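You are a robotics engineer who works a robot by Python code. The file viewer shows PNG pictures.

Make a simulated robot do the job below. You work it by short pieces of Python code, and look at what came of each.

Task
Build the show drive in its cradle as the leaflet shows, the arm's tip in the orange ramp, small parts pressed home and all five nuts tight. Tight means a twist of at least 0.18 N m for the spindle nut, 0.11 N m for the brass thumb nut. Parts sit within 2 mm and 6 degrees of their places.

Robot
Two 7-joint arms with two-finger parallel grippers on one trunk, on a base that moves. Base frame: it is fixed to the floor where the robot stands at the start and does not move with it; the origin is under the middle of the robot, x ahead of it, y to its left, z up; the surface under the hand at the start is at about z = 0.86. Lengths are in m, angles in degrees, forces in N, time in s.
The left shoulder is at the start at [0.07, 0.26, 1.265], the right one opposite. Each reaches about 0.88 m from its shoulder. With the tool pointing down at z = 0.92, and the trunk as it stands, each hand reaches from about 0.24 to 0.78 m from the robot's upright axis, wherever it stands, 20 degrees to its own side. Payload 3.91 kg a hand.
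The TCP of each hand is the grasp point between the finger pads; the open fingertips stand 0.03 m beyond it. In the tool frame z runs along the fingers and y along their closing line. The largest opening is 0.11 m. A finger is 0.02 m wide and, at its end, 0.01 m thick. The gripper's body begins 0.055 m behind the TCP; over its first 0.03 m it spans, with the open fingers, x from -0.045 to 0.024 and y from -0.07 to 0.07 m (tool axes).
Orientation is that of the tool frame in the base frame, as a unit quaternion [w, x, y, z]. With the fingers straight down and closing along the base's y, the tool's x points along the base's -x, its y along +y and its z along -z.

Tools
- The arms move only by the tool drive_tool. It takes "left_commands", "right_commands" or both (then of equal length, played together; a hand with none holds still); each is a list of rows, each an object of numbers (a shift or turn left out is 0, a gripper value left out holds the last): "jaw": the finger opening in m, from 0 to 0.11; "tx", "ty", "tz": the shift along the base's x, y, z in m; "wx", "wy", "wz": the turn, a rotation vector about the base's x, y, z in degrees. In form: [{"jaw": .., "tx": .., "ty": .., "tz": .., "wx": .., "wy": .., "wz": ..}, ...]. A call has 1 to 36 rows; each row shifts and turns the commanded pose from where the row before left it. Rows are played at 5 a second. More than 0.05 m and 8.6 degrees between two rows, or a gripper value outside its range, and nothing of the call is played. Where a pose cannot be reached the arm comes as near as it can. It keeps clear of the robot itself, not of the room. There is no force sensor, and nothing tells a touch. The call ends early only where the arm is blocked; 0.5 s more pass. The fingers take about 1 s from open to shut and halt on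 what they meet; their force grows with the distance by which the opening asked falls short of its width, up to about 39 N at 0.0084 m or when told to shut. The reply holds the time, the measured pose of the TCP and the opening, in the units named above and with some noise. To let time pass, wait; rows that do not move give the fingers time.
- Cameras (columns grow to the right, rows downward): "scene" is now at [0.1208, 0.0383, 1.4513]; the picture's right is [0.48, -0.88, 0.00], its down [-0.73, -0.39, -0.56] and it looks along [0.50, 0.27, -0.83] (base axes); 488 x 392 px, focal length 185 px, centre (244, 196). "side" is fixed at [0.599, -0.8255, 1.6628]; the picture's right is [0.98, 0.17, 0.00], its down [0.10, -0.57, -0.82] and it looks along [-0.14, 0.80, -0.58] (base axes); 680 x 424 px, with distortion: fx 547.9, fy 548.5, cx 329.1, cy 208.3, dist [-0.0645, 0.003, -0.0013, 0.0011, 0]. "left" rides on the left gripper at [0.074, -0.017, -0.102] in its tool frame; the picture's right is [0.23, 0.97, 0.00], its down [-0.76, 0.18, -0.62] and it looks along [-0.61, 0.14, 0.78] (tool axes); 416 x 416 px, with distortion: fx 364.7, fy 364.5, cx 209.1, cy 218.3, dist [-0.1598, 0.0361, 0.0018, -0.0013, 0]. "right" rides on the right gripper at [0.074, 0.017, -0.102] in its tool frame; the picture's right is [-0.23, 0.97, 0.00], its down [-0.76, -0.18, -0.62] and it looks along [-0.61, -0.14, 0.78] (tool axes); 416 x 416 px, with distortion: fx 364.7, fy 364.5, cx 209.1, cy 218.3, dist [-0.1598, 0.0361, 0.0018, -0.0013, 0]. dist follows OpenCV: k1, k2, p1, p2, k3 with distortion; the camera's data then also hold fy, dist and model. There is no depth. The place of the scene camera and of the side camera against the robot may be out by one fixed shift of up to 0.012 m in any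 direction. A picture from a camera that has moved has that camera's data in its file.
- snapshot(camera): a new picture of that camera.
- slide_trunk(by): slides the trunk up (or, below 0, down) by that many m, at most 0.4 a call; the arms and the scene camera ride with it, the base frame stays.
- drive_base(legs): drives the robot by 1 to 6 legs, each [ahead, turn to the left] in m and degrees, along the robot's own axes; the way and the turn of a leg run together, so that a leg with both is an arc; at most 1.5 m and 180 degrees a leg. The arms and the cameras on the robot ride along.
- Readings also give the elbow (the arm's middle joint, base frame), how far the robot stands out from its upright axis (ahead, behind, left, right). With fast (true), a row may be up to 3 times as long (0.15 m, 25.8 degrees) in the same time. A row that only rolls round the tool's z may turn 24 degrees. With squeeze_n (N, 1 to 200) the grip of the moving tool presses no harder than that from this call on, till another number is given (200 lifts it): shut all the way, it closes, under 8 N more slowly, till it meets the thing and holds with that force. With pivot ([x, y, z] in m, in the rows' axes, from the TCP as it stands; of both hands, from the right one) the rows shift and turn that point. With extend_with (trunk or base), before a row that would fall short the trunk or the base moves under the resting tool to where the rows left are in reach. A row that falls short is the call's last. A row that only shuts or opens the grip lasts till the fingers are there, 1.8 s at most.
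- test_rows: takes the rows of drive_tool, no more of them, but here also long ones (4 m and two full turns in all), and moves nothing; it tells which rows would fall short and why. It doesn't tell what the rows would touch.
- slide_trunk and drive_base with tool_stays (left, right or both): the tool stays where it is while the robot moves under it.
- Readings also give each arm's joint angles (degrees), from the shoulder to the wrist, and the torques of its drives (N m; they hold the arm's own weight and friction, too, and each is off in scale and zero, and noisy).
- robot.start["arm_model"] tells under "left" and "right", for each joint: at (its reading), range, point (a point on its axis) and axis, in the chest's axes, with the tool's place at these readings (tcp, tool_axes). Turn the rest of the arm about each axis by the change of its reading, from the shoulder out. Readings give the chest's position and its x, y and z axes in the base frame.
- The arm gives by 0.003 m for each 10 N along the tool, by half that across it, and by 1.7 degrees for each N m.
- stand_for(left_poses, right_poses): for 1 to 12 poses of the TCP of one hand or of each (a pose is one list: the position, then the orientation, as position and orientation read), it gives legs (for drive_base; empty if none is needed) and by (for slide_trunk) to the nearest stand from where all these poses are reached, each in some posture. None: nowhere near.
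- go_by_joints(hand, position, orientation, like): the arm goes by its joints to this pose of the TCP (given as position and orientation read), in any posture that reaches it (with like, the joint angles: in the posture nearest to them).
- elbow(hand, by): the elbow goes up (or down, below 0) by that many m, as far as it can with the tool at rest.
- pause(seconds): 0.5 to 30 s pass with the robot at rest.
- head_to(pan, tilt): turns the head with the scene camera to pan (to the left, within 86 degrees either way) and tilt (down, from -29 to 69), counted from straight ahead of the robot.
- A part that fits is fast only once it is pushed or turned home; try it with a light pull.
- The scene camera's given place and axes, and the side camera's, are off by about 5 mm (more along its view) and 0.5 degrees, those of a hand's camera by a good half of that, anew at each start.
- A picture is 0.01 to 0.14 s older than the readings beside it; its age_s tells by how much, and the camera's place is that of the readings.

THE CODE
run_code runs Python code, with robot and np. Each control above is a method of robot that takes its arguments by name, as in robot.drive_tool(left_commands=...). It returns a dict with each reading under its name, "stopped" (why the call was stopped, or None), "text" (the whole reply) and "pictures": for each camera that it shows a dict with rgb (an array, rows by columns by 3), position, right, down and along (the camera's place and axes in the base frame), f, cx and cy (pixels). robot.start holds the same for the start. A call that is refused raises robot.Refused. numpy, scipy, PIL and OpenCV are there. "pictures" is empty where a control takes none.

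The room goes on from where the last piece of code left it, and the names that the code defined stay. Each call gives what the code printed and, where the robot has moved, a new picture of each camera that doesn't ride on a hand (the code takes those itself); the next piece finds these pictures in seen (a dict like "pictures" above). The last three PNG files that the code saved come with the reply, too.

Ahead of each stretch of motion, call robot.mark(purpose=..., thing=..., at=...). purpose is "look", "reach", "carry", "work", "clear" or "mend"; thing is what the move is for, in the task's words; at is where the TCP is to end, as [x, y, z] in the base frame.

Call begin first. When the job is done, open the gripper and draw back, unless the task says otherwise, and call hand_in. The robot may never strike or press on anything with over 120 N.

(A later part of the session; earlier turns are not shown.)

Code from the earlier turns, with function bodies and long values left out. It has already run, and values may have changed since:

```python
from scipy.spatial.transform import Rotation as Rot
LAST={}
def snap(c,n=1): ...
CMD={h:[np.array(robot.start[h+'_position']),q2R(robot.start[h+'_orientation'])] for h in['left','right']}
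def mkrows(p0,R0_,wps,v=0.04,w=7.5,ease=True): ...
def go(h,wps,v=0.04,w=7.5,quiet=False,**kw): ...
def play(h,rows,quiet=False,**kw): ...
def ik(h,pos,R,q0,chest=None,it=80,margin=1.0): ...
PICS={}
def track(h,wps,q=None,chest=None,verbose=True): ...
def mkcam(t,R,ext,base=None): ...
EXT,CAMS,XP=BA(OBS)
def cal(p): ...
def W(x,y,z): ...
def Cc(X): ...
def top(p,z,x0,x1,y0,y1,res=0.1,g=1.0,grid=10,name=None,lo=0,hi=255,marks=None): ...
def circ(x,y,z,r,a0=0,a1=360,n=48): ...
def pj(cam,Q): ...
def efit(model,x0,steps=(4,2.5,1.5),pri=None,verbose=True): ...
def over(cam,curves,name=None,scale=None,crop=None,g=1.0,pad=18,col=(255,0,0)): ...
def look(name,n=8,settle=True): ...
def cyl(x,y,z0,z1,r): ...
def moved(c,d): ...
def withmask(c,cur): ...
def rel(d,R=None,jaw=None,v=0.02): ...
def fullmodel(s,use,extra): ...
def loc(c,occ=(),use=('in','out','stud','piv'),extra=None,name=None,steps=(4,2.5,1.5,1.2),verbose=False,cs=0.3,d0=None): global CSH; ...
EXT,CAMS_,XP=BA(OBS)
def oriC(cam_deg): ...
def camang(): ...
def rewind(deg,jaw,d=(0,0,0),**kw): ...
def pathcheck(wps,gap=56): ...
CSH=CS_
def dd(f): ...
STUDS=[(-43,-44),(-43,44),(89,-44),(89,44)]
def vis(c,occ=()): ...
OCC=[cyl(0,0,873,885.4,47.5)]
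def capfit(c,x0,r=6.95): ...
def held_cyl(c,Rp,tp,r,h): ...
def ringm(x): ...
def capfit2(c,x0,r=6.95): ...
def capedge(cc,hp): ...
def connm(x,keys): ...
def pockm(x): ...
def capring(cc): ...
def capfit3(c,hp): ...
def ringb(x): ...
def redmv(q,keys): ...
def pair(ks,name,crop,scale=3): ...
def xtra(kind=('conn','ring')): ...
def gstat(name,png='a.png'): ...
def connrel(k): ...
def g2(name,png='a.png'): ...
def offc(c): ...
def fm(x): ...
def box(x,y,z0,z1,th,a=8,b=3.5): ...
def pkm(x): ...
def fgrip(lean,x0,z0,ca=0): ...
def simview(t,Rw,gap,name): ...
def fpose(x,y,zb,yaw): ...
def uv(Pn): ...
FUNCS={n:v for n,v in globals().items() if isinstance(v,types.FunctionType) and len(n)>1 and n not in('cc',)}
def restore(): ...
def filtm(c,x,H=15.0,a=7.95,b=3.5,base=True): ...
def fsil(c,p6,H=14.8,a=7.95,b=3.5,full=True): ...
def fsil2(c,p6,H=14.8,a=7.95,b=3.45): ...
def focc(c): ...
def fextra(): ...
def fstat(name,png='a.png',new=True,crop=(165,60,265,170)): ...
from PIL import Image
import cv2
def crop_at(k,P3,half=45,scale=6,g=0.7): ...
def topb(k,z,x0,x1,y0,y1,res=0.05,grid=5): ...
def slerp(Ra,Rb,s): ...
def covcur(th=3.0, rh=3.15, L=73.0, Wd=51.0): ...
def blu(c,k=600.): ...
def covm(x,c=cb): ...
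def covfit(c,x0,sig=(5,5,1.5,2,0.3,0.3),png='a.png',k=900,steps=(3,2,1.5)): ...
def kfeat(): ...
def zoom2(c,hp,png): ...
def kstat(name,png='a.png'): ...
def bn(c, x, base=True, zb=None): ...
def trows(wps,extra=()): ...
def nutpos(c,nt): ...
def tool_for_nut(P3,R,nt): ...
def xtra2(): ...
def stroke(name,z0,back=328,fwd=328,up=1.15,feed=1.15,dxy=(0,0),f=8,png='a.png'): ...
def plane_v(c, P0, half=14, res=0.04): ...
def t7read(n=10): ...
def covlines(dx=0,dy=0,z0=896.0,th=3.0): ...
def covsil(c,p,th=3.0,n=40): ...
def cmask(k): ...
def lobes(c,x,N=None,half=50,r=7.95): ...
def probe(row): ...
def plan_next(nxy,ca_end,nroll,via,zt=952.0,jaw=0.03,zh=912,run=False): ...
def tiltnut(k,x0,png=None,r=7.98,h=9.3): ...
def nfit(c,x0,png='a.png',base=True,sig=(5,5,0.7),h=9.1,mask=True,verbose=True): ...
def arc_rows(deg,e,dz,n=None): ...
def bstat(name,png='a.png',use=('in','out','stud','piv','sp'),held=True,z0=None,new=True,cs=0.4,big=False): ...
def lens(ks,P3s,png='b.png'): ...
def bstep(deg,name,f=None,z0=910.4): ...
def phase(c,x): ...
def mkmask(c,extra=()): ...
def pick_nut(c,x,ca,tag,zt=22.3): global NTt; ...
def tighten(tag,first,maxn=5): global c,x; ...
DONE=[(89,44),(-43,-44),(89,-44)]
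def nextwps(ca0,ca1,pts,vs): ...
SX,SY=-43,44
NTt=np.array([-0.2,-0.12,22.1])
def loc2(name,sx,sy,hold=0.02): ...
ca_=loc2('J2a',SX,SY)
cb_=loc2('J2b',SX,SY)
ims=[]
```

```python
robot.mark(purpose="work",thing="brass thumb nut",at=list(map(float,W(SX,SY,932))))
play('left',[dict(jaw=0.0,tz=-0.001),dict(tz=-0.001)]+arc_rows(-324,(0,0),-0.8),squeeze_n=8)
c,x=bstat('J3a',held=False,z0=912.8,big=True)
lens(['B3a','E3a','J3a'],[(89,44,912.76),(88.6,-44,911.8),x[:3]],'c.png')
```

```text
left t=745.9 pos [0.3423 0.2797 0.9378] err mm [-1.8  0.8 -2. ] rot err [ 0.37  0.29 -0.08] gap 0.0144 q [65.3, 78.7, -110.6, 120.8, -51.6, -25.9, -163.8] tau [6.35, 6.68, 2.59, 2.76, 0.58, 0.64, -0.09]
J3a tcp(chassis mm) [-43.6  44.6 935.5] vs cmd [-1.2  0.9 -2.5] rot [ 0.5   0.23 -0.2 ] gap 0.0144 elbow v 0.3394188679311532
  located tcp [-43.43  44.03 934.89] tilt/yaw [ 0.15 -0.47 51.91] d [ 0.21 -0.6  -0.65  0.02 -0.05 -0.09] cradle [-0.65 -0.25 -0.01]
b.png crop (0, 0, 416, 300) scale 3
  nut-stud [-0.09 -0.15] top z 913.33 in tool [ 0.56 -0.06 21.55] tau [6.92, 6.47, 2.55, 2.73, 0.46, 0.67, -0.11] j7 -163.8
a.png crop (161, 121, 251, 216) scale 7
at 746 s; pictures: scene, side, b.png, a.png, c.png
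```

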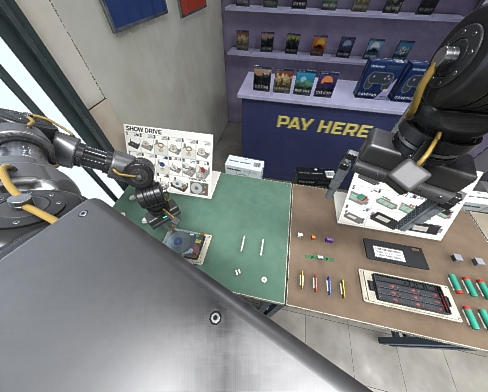

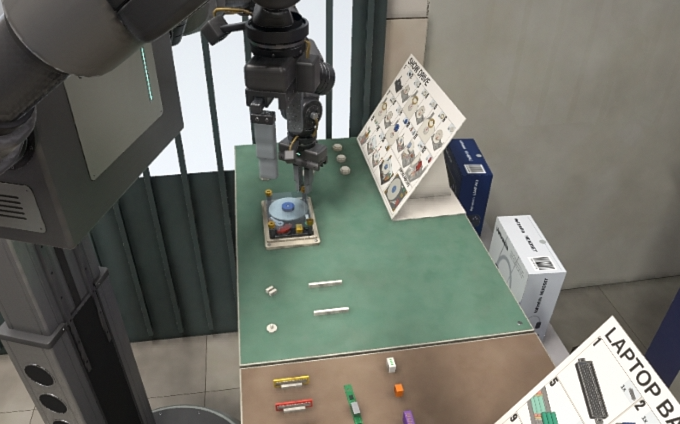

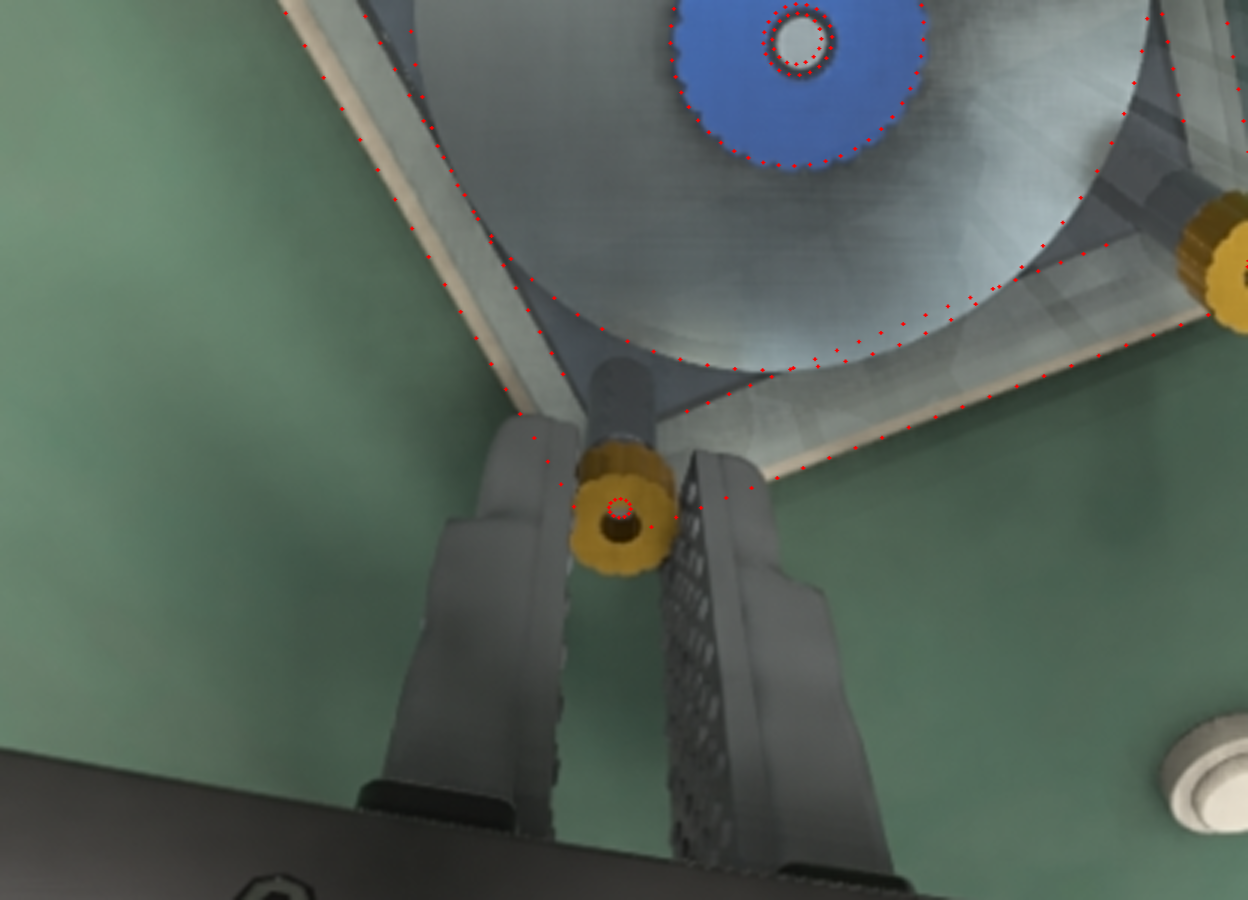

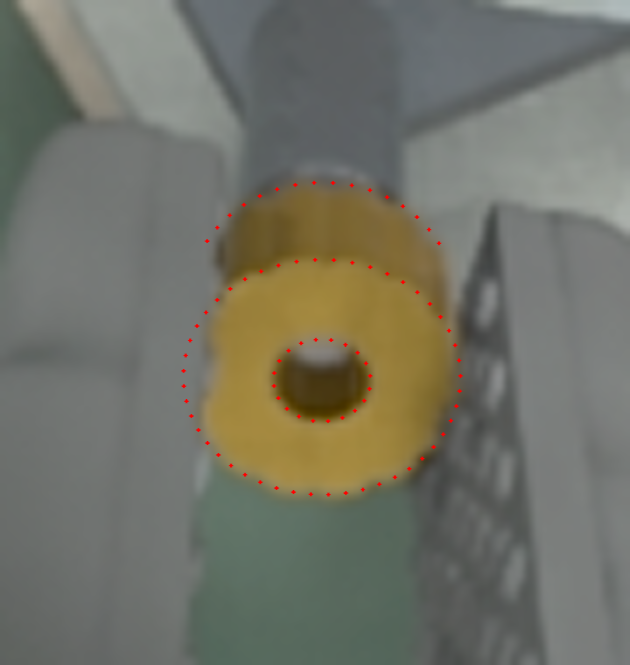

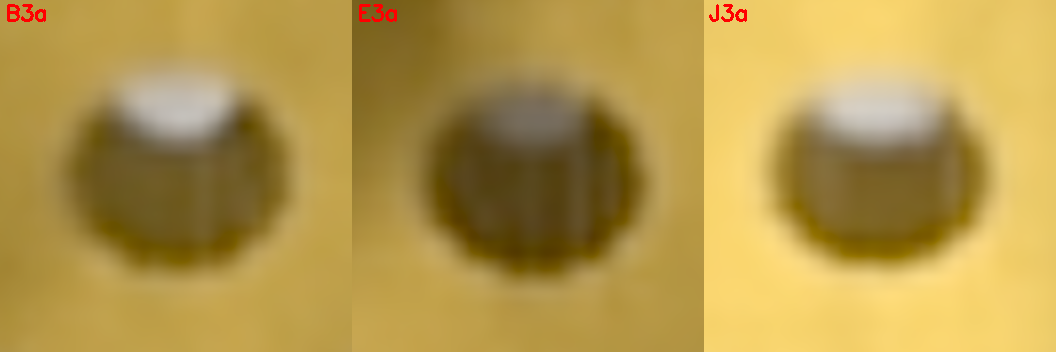

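```python
zs=[]
for k,(up,z0) in zip('bcd',((0.6,912.4),(0.4,911.7),(0.5,911.0))):
    c,x=stroke('J3'+k,z0,up=up,feed=0.73,png='a.png'); zs.append(x[:3].copy())
    if LAST['stopped'] is not None: break
lens(['B3b','B3c','B3d','J3b','J3c','J3d'][:3+len(zs)],[(89,44,912.0),(89,44,911.26),(89,44,910.5)]+zs)
```

```text
j7 from 164.4 to -164.5 gap 0.0144 t7 -0.09 lag -0.24 stopped None
J3b tcp(chassis mm) [-43.   45.4 933.7] vs cmd [-0.3  0.5 -4.1] rot [ 0.09  0.32 -0.14] gap 0.0144 elbow v 0.3358414902877619
  located tcp [-42.07  43.92 932.96] tilt/yaw [-0.02 -0.11 51.98] d [ 0.95 -1.46 -0.78  0.05 -0.05 -0.08] cradle [ 0.16 -0.3  -0.06]
  nut-stud [0.01 0.63] top z 911.83 in tool [-1.12  0.02 21.14] tau [8.49, 8.64, 3.75, 1.51, 0.19, -0.15, -0.01] j7 -164.4
a.png crop (160, 125, 250, 220) scale 7
j7 from 163.7 to -164.2 gap 0.0146 t7 -0.08 lag -0.08 stopped None
J3c tcp(chassis mm) [-43.3  44.7 931.8] vs cmd [-1.1  0.6 -5.8] rot [0.18 0.36 0.09] gap 0.0145 elbow v 0.334681919286825
  located tcp [-42.26  43.41 931.57] tilt/yaw [ 0.07 -0.18 52.2 ] d [ 1.06 -1.26 -0.18  0.06 -0.06 -0.09] cradle [ 0.55 -0.41 -0.07]
  nut-stud [0.01 0.14] top z 911.75 in tool [-0.96 -0.14 19.83] tau [8.42, 8.51, 3.87, 1.14, 0.12, -0.42, 0.02] j7 -164.0
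a.png crop (160, 126, 250, 221) scale 7
j7 from 164.0 to -164.8 gap 0.0142 t7 -0.1 lag -0.33 stopped None
J3d tcp(chassis mm) [-43.1  45.3 929.9] vs cmd [-0.4  0.5 -7.4] rot [ 0.24  0.28 -0.41] gap 0.0142 elbow v 0.33793547643686284
  located tcp [-42.13  43.79 930.4 ] tilt/yaw [ 0.04 -0.24 51.69] d [ 0.93 -1.53  0.5   0.03 -0.05 -0.11] cradle [ 0.27 -0.22 -0.07]
  nut-stud [0.07 0.07] top z 909.55 in tool [-0.72  0.29 20.86] tau [7.33, 8.78, 2.74, 1.53, 0.09, -0.01, -0.1] j7 -164.9
a.png crop (161, 125, 251, 219) scale 7
at 772 s; pictures: scene, side, a.png, b.png
```

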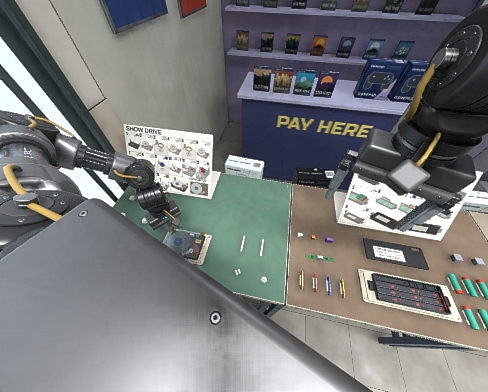

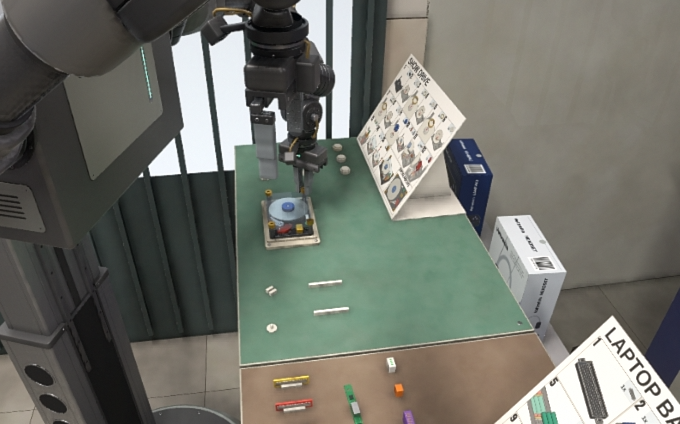

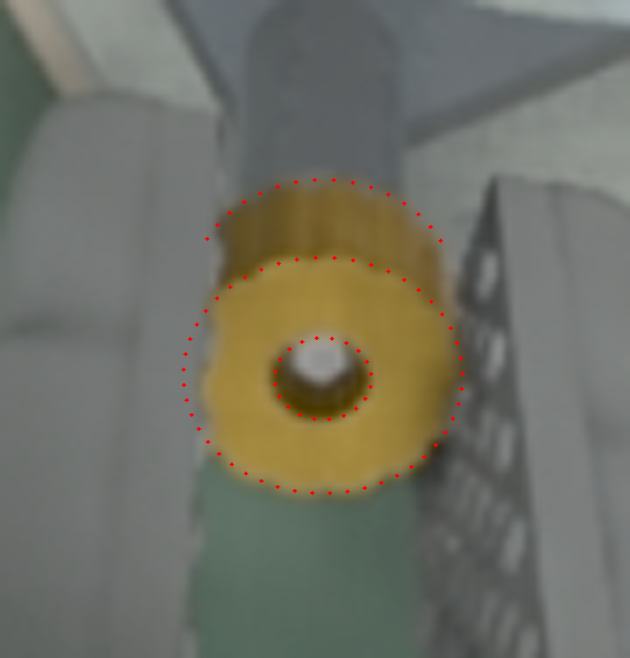

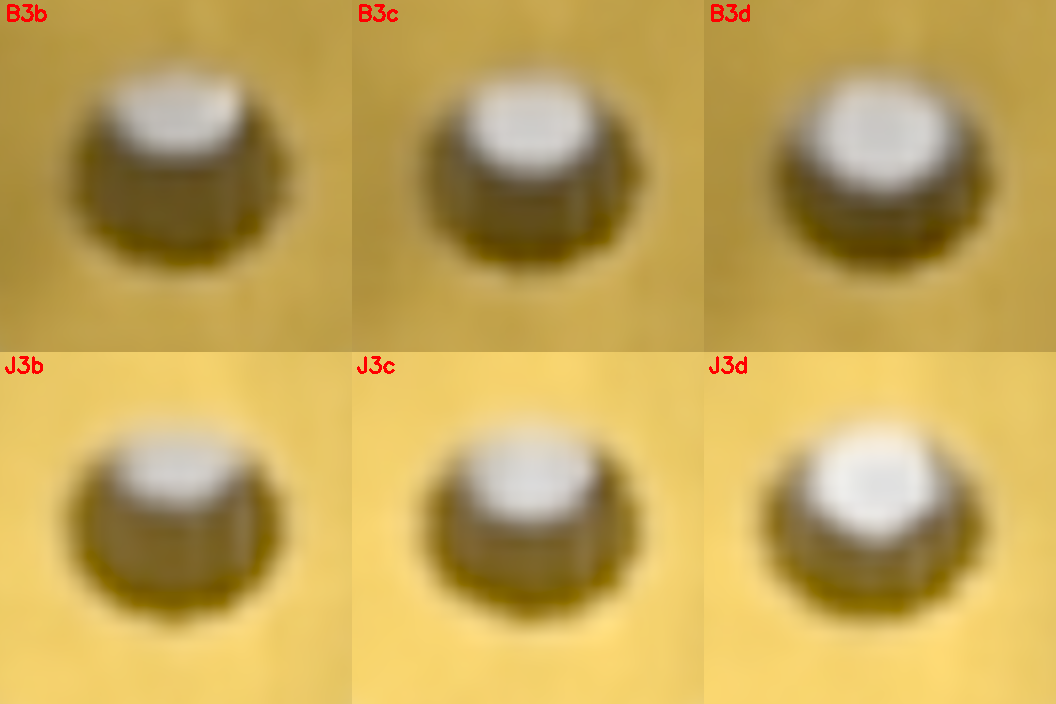

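```python
rewind(328,0.023,(-0.6,0.1,3.4),squeeze_n=200)
import io,contextlib
print(Cc(np.array(LAST['left_position']))[0])
n=9
play('left',[dict(jaw=0.0)]+[dict(wz=-215/n,tz=-0.0004/n) for i in range(n)],squeeze_n=14)
c,x=bstat('J3e',held=False,z0=910.3); print(phase(c,x),camang())
lens(['B3f','J3d','J3e'],[(89,44,910.2),zs[-1],x[:3]])
```

```text
left t=775.9 pos [0.3435 0.2784 0.9339] err mm [-0.5 -1.1 -8.6] rot err [0.63 0.17 0.09] gap 0.0226 q [59.0, 78.7, -103.4, 120.4, -52.9, -26.1, 164.1] tau [8.32, 9.91, 3.63, 1.7, 0.01, 0.07, -0.08]
[-42.08730676  44.80867352 932.1       ]
left t=779.1 pos [0.344  0.2784 0.9338] err mm [ 0.  -1.1 -8.3] rot err [-0.23 -0.08  0.2 ] gap 0.0145 q [62.8, 78.7, -108.0, 120.3, -51.6, -25.5, -51.0] tau [6.95, 8.75, 3.03, 2.55, -0.01, 0.18, -0.15]
J3e tcp(chassis mm) [-42.5  45.  932.3] vs cmd [-0.4 -0.7 -8. ] rot [-0.29 -0.14  0.13] gap 0.0144 elbow v 0.33611267150533286
  located tcp [-42.84  42.47 931.83] tilt/yaw [ -0.05   0.01 165.89] d [-0.33 -2.57 -0.45 -0.01  0.03  0.55] cradle [-0.3  -0.64  0.54]
  nut-stud [-0.02 -0.02] top z 913.01 in tool [ 1.42 -0.53 18.82] tau [7.08, 8.73, 2.87, 2.39, -0.08, 0.33, -0.14] j7 -51.0
a.png crop (160, 122, 250, 217) scale 7
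(-1.6, 5.99) 75.20019431472873
at 780 s; pictures: scene, side, a.png, b.png
```

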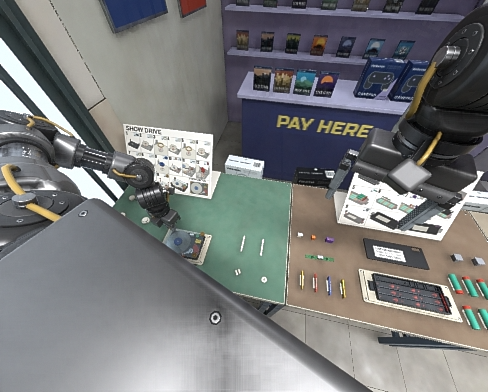

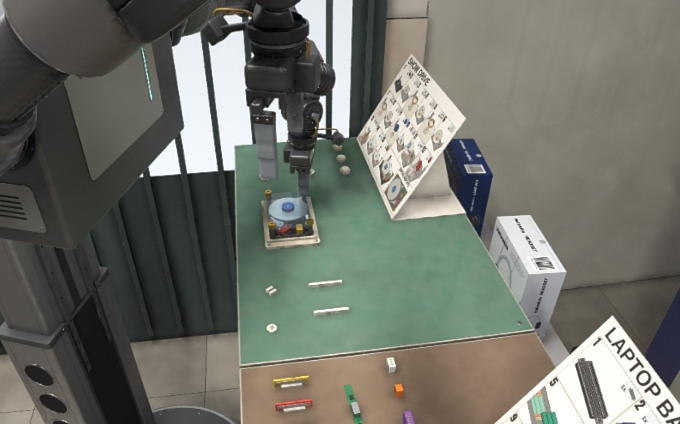

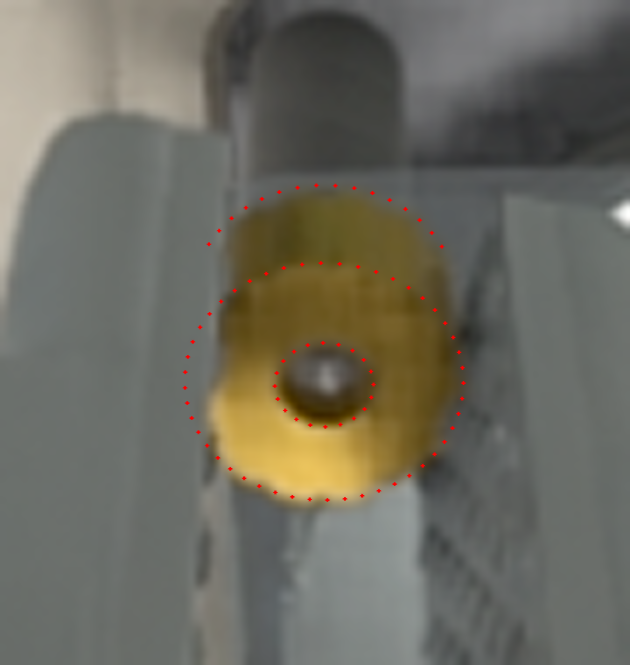

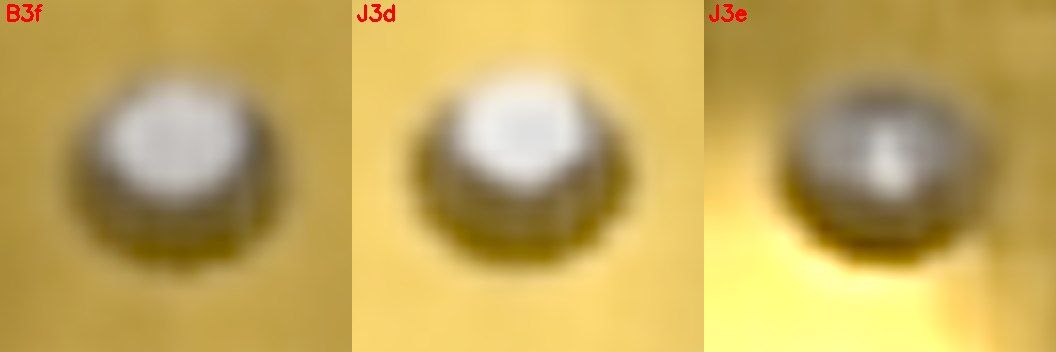

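```python
c,x=bstep(-7,'J4a',30)
c,x=bstep(-7,'J4b')
```

```text
J4a cam 68.2 t7 [-0.14 -0.03] gap [0.0138, 0.0138] lobes (-7.1, 5.47) z 912.06 cradle [ 0.15 -0.44  0.42] j7 -57.9
J4b cam 61.2 t7 [-0.21 -0.13] gap [0.0139, 0.0139] lobes (9.6, 4.31) z 910.17 cradle [ 0.08 -0.37 -0.11] j7 -64.9
at 782 s; pictures: scene, side
```

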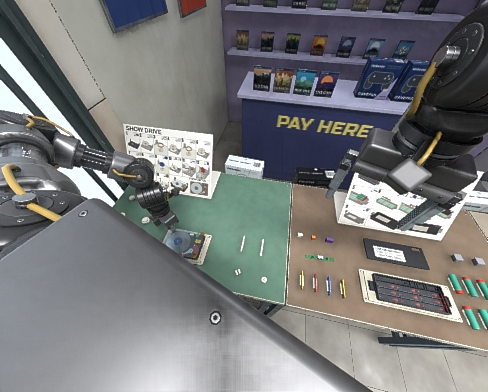

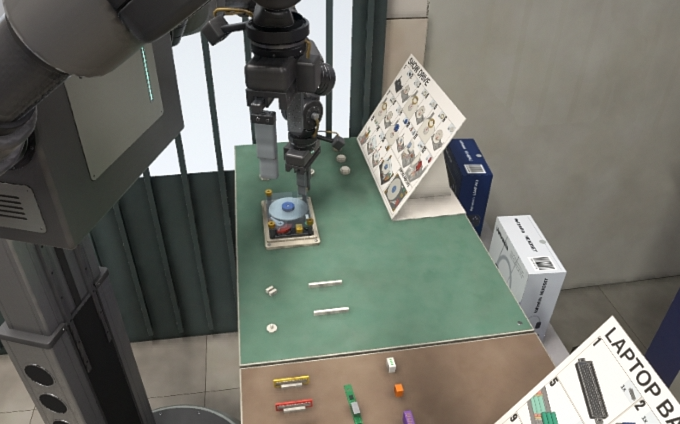

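```python
c,x=bstep(-7,'J4c')
```

```text
J4c cam 54.2 t7 [-0.27 -0.12] gap [0.0139, 0.0139] lobes (4.6, 3.32) z 909.91 cradle [ 0.03 -0.3  -0.13] j7 -72.2
at 783 s; pictures: scene, side
```

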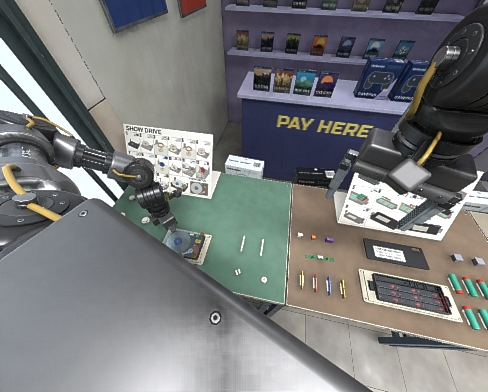

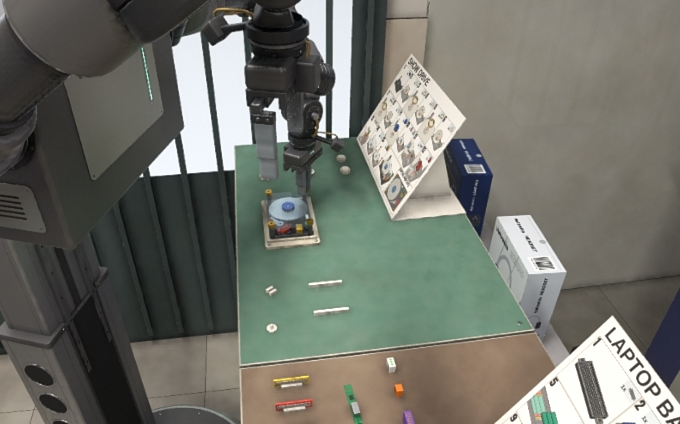

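```python
DONE=[(-43,44),(-43,-44),(89,-44)]
print(Cc(np.array(LAST['left_position']))[0],Cc(CMD['left'][0])[0])
robot.mark(purpose="clear",thing="brass thumb nut",at=list(map(float,W(-43,44,949))))
wps=[rel((0,0,18),v=0.009),rel((115,0,19),v=0.03),rel((131.5,0.3,15),v=0.01)]
track('left',wps); print(trows([(w_[0],CMD['left'][1]) for w_ in wps]))
rows=[dict(jaw=0.026)]+mkrows(*CMD['left'],wps,0.04,8.4)[0]
robot.mark(purpose="reach",thing="brass thumb nut",at=list(map(float,W(89,44,932))))
play('left',rows,squeeze_n=200)
SX,SY=89,44
c,x=bstat('B5a',held=False,z0=910.2,big=True); print(phase(c,x),camang())
```

```text
[-42.75005623  45.97946946 932.6       ] [-43.02616917  45.61887002 940.31      ]
[0.41624216 0.15233147 0.96011   ] True [  66.   81. -106.  124.  -57.  -25.  -69.] max elbow v 0.34556475995062685
[0.41523861 0.03733585 0.96111   ] True [  69.   61. -106.  129.  -69.  -29.  -42.] max elbow v 0.3321321227840127
[0.41539461 0.02083386 0.95711   ] True [  69.   57. -106.  128.  -69.  -30.  -39.] max elbow v 0.2383477006782112
every row is in reach
left t=786.4 pos [0.3857 0.1547 0.9502] err mm [-0.3 -0.2 -6.9] rot err [-0.48 -0.05  0.05] gap 0.0262 q [68.6, 57.8, -106.9, 127.3, -67.4, -29.9, -40.3] tau [12.97, 5.76, 3.85, 2.25, 0.19, 0.0, -0.13]
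B5a tcp(chassis mm) [ 88.2  45.2 948.6] vs cmd [-0.8  0.  -6.7] rot [-0.43 -0.    0.07] gap 0.0262 elbow v 0.2386426308862084
  located tcp [ 88.68  44.74 948.45] tilt/yaw [ -0.     0.02 144.76] d [ 0.5  -0.44 -0.15  0.07  0.03  0.49] cradle [-0.11  0.24  0.48]
b.png crop (0, 0, 416, 300) scale 3
  nut-stud [-0.04 -0.01] top z 910.36 in tool [-0.47  0.66 38.09] tau [13.13, 5.88, 3.81, 2.18, 0.13, -0.07, -0.09] j7 -40.4
a.png crop (164, 107, 250, 197) scale 7
(-9.9, 4.13) 54.20019431472873
at 787 s; pictures: scene, side, b.png, a.png
```

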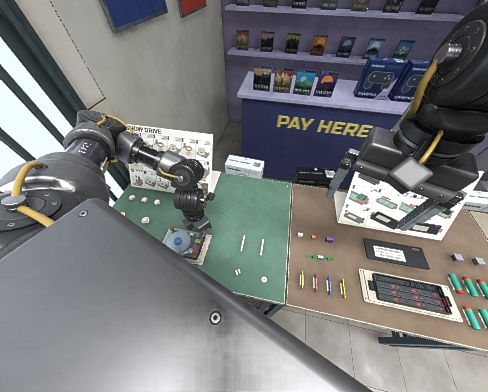

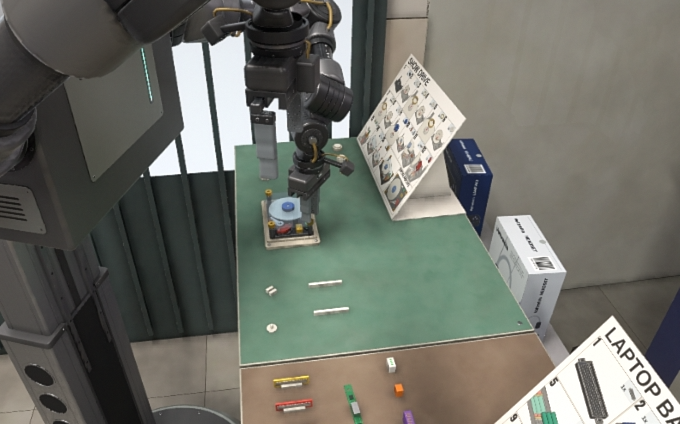

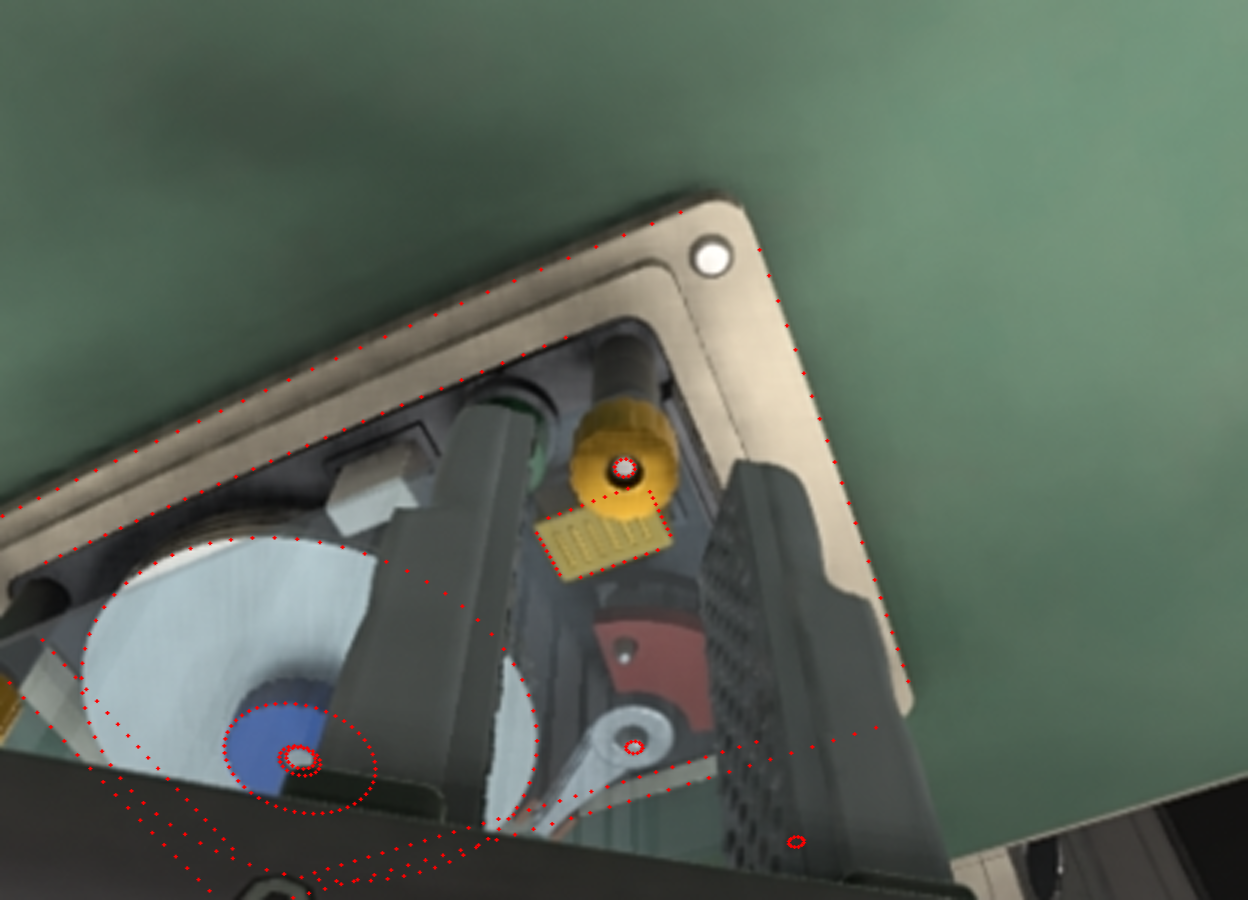

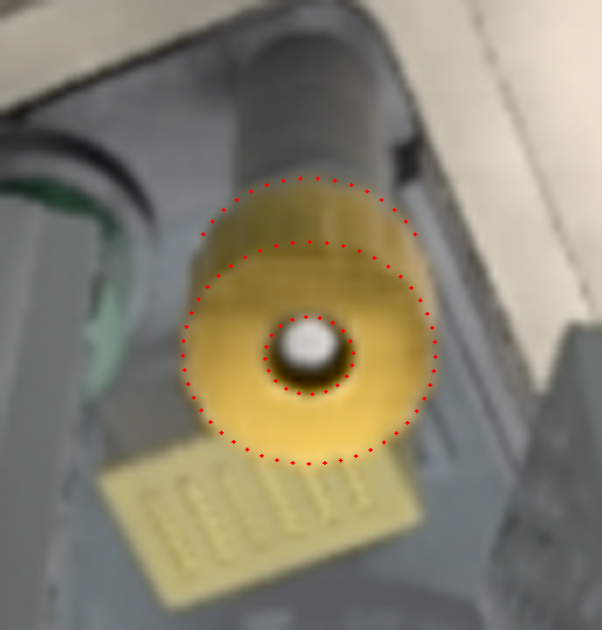

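```python
Rr=Rot.from_rotvec([0,0,-3],degrees=True).as_matrix()@CMD['left'][1]
go('left',[rel((0.3,-0.65,-9),R=Rr,v=0.005),rel((0.3,-0.65,-15.7),v=0.0035)])
z=Cc(np.array(LAST['left_position']))[0]; print(z)
if 930.5<z[2]<935.5 and LAST['stopped'] is None:
    robot.mark(purpose="work",thing="brass thumb nut",at=list(map(float,W(89,44,932.6))))
    c,x=bstep(-7,'B5b',30)
```

```text
left t=788.1 pos [0.3841 0.1547 0.9334] err mm [-1.4  0.3 -8. ] rot err [-0.35  0.06 -0.09] gap 0.0262 q [66.1, 57.2, -107.1, 124.7, -64.9, -31.2, -46.4] tau [13.49, 5.81, 3.96, 2.57, 0.18, -0.11, -0.1]
[ 88.10289844  44.06002792 931.6       ]
B5b cam 44.2 t7 [-0.26 -0.12] gap [0.0139, 0.0139] lobes (-9.5, 1.11) z 910.35 cradle [-0.    0.16  0.35] j7 -52.9
at 790 s; pictures: scene, side
```

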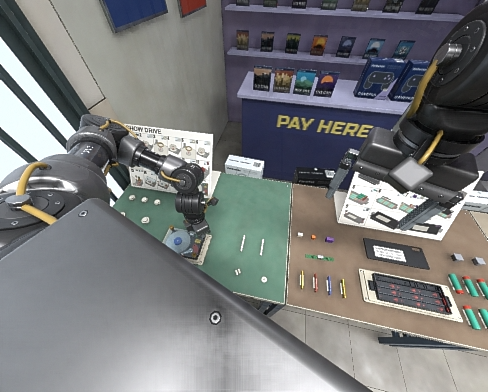

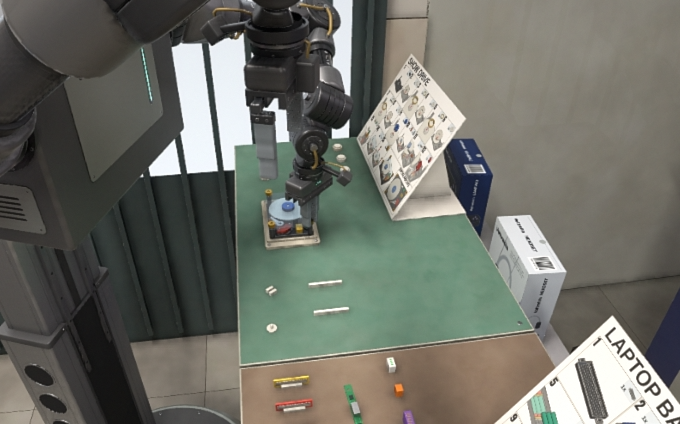

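```python
keyp=np.array([(x_,y_,910) for x_,y_ in STUDS]+[(0,0,893),(65,41,884),(75,20,883),(40,42,884),(30,-44,885),(63,-24,891),(80,-15,888)],float)
best=[]
q0=np.array(LAST['left_joint angles'])
for ca in (44,60,75,90):
  for x_ in (20,40,60,80,100):
    for y_ in (40,60,80,100):
      for z_ in (1000,1020,1040):
        R_=oriC(ca); cam=mkcam(W(x_,y_,z_),R_,EXT); cam['gap']=0.11; m=mkmask(cam); u=pj(cam,keyp)
        if not((u>14).all() and (u<402).all()): continue
        dt=cv2.distanceTransform((m>0).astype(np.uint8),cv2.DIST_L2,3)
        s=dt[u[:,1].astype(int),u[:,0].astype(int)].min()
        if s>8:
            q,ok=ik('left',W(x_,y_,z_),R_,q0,None,it=60,margin=2)
            if ok: best.append((z_,round(float(s)),ca,x_,y_,q.round(0).tolist()))
for b in sorted(best)[:14]: print(b)
```

```text
(1000, 9, 75, 20, 40, [74.0, 73.0, -105.0, 134.0, -71.0, -24.0, -27.0])
(1000, 9, 75, 20, 60, [75.0, 72.0, -104.0, 131.0, -71.0, -22.0, -30.0])
(1000, 12, 90, 20, 60, [75.0, 72.0, -104.0, 131.0, -71.0, -22.0, -15.0])
(1000, 16, 44, 20, 40, [74.0, 73.0, -106.0, 134.0, -70.0, -24.0, -58.0])
(1000, 30, 90, 20, 40, [74.0, 73.0, -104.0, 134.0, -71.0, -24.0, -12.0])
(1020, 9, 75, 20, 80, [79.0, 72.0, -102.0, 129.0, -74.0, -17.0, -30.0])
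(1020, 10, 75, 20, 40, [77.0, 74.0, -104.0, 137.0, -74.0, -21.0, -24.0])
(1020, 11, 44, 20, 60, [79.0, 73.0, -104.0, 133.0, -74.0, -19.0, -58.0])
(1020, 11, 75, 60, 40, [78.0, 65.0, -104.0, 138.0, -76.0, -22.0, -14.0])
(1020, 12, 90, 40, 60, [78.0, 69.0, -103.0, 134.0, -75.0, -20.0, -7.0])
(1020, 14, 75, 40, 40, [78.0, 69.0, -104.0, 138.0, -75.0, -22.0, -19.0])
(1020, 17, 90, 20, 80, [78.0, 72.0, -102.0, 129.0, -74.0, -17.0, -15.0])
(1020, 19, 75, 20, 60, [78.0, 73.0, -103.0, 133.0, -74.0, -19.0, -27.0])
(1020, 25, 44, 20, 40, [78.0, 73.0, -105.0, 137.0, -74.0, -21.0, -55.0])
at 790 s; pictures: none, as the robot has not moved
```

```python
R0_=CMD['left'][1]
wps=[(rel((0,0,20))[0],R0_,None,0.01),(W(70,43,985),R0_,0.11,0.025),(W(21,40,1026),R0_,None,0.022)]
track('left',wps); pathcheck(wps,110); txt=trows(wps); print(txt)
if txt.strip()=='every row is in reach':
    robot.mark(purpose="clear",thing="brass thumb nut",at=list(map(float,W(20,40,1020))))
    play('left',[dict(jaw=0.028)]+mkrows(*CMD['left'],wps,0.04,8.4)[0],squeeze_n=200)
    c=look('Z1')
    DONE=list(STUDS)
    c=loc(c,OCC+[cyl(x_,y_,899,910.3,8.6) for x_,y_ in DONE],cs=0.5,use=('in','out','stud','piv','sp'),extra=xtra2()); CAMS['Z1']=c
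    over(c,[],'a.png',crop=(40,20,416,300),scale=3.4,g=0.7)
    Image.fromarray(top(c,885,-75,120,-68,68,res=0.16,g=0.7,grid=0)).save('b.png')
```

```text
[0.41474202 0.02053954 0.96141   ] True [  70.   58. -107.  129.  -70.  -29.  -48.] max elbow v 0.23790524210635305
[0.41263707 0.03933246 0.9868    ] True [  73.   62. -106.  133.  -72.  -27.  -48.] max elbow v 0.2593739431422685
[0.41006478 0.08835677 1.0278    ] True [  79.   73. -104.  138.  -75.  -21.  -53.] max elbow v 0.3119354067425074
{'leaflet': (152.6, 'fingers'), 'glass': (319.2, 'camera')}
every row is in reach
left t=792.4 pos [0.359  0.2177 1.02  ] err mm [ 0.   0.7 -7.8] rot err [-0.37 -0.01  0.01] gap 0.11 q [78.1, 73.0, -106.0, 136.8, -73.1, -22.1, -54.7] tau [9.59, 3.92, 3.57, 1.82, 0.04, -0.14, -0.03]
Z1 tcp(chassis mm) [  20.6   39.8 1018.3] vs cmd [-0.3  0.3 -7.7] rot [-0.25  0.16  0.01] gap 0.11 elbow v 0.31041201157535764
  located tcp [  22.53   39.02 1017.74] tilt/yaw [ -0.12  -0.13 134.17] d [ 1.95 -0.81 -0.52  0.08 -0.06 -0.03] cradle [-0.06  0.52  0.04]
a.png crop (40, 20, 416, 300) scale 3.4
at 793 s; pictures: scene, side, a.png, b.png
```

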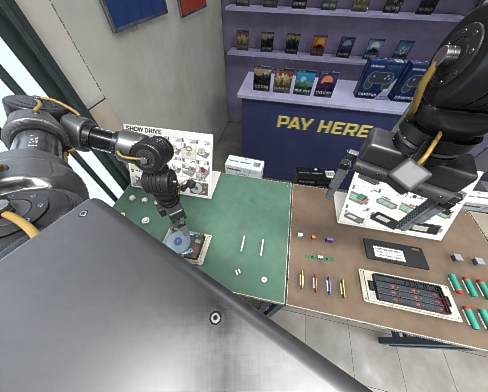

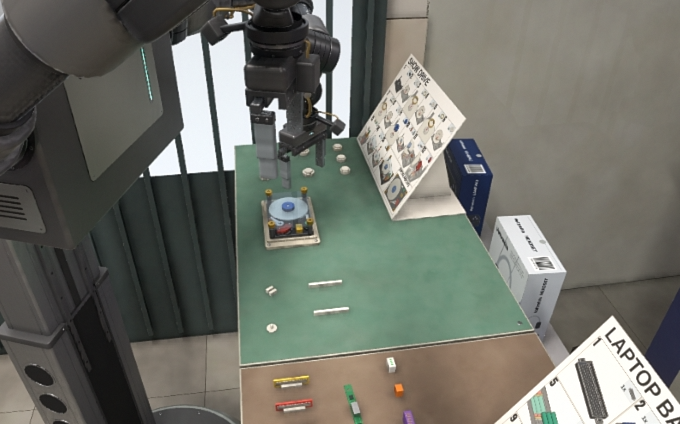

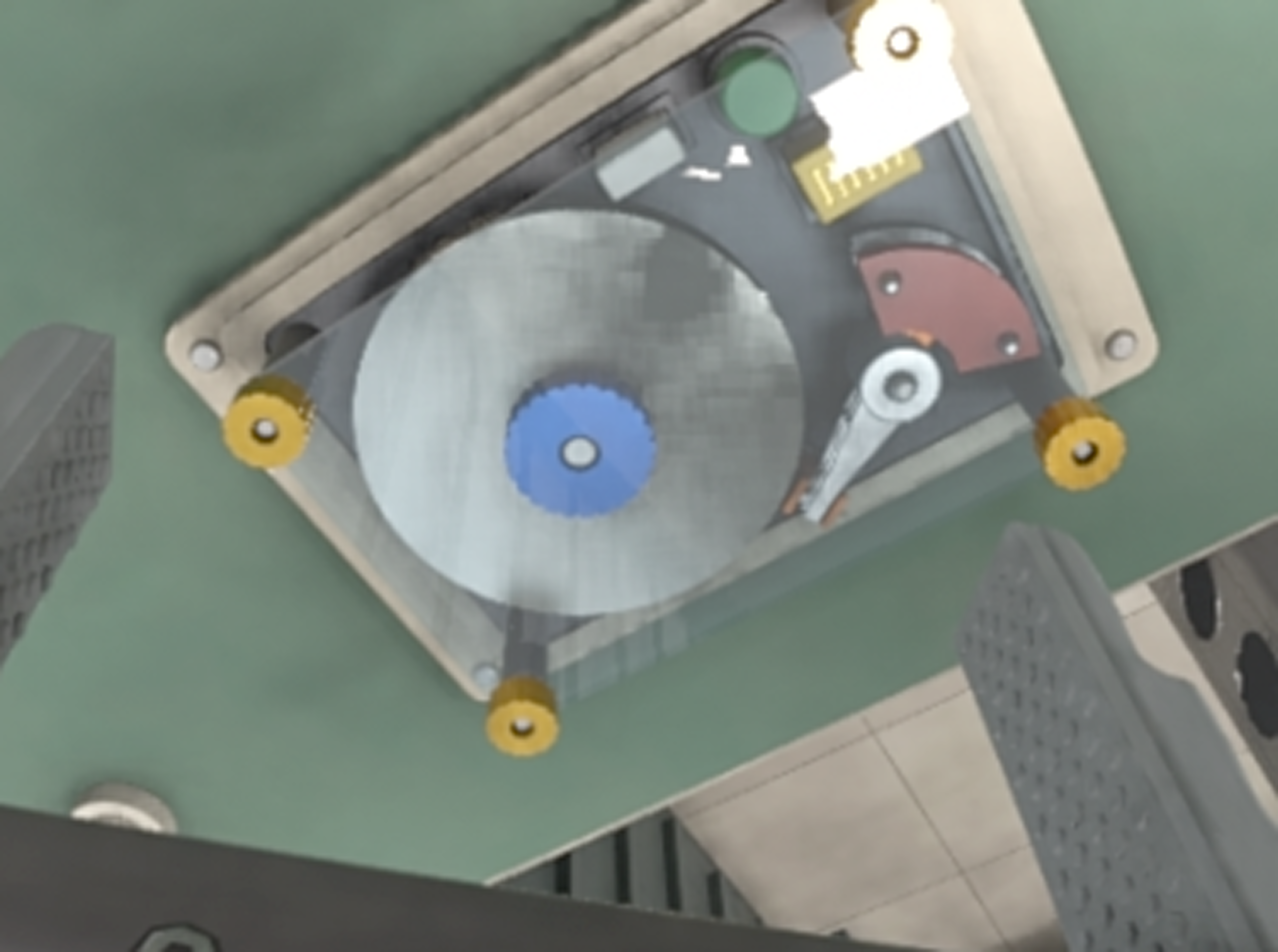

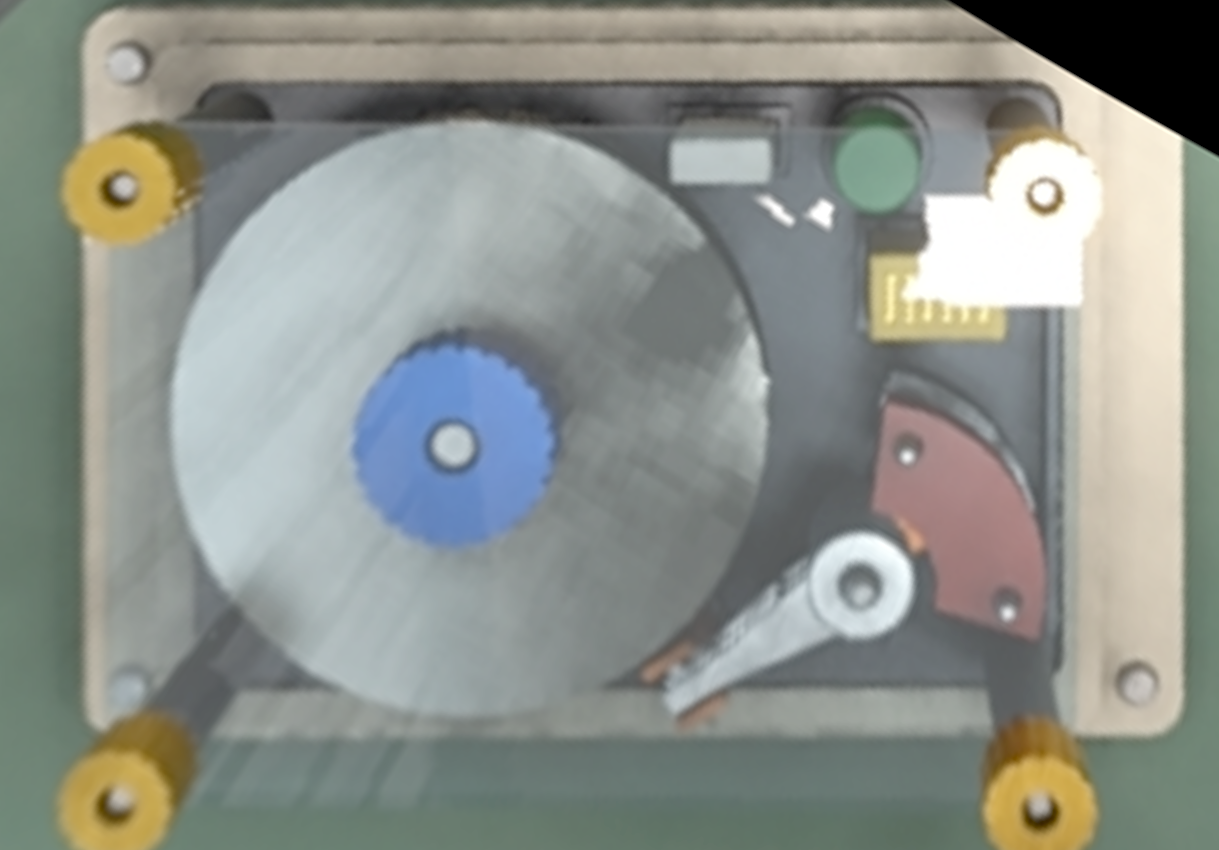

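```python
a=np.asarray(robot.start['pictures']['side']['rgb']); b=snap('side',4)['rgb']
Image.fromarray(cv2.resize(np.vstack([a,b]).astype(np.uint8),None,fx=1.6,fy=1.6,interpolation=cv2.INTER_CUBIC)).save('a.png')
print(LAST['left_finger_gap'],LAST['right_finger_gap'],LAST['left_position'],LAST['right_position'])
```

```text
0.11 0.1098 [0.3588, 0.2177, 1.0198] [0.439, -0.2447, 1.3484]
at 793 s; pictures: a.png
```

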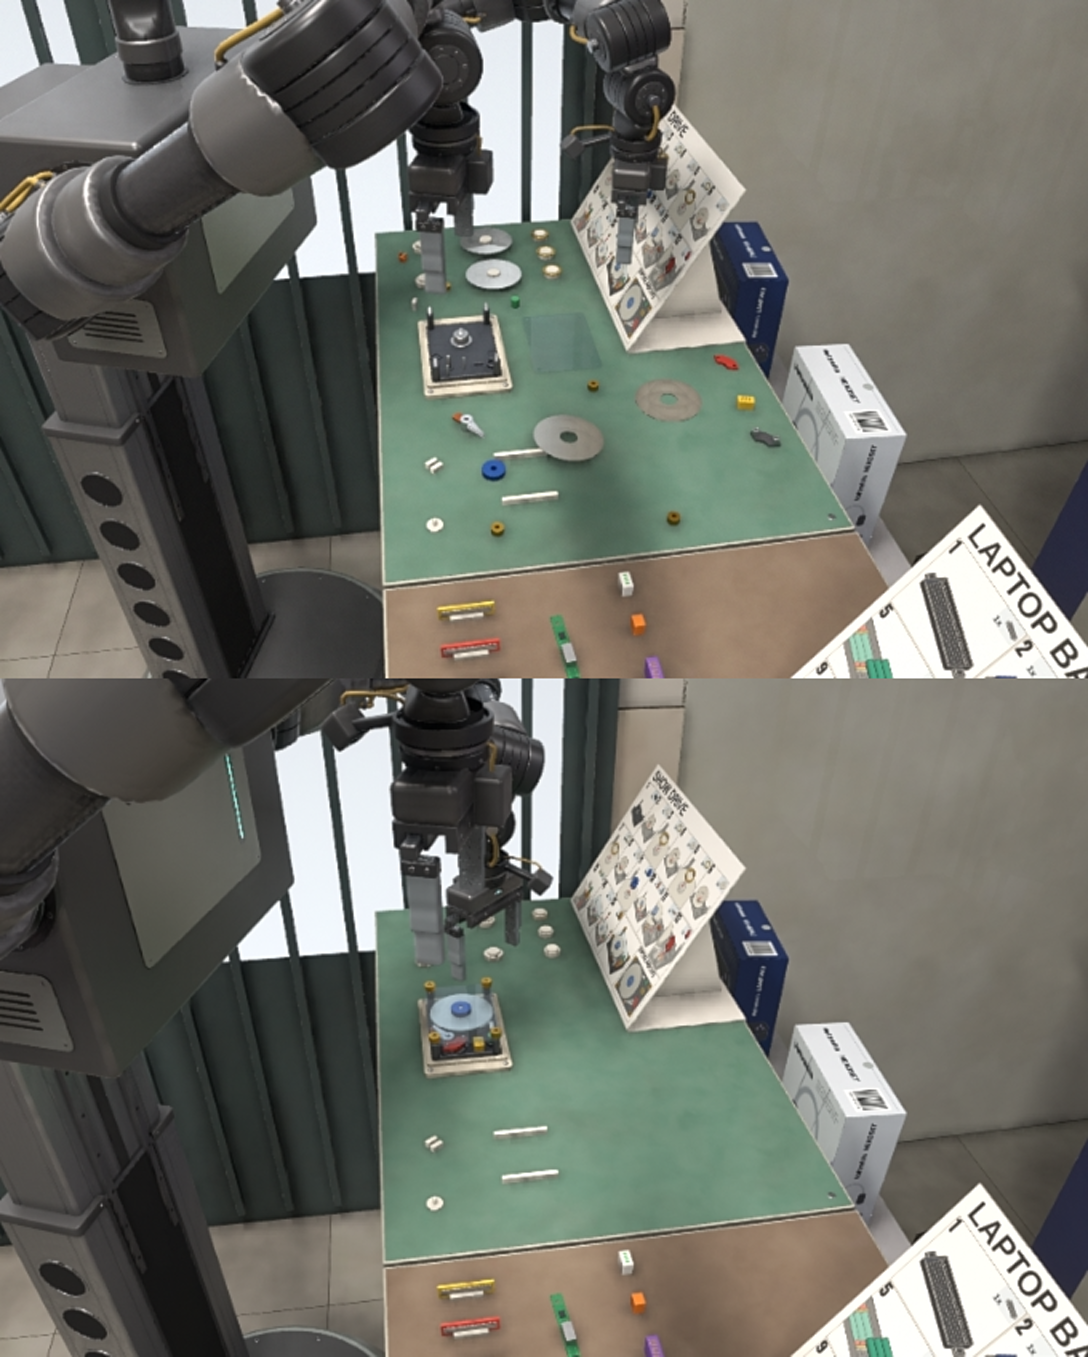

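Request:
hand_in()

```text
Handed in.
```

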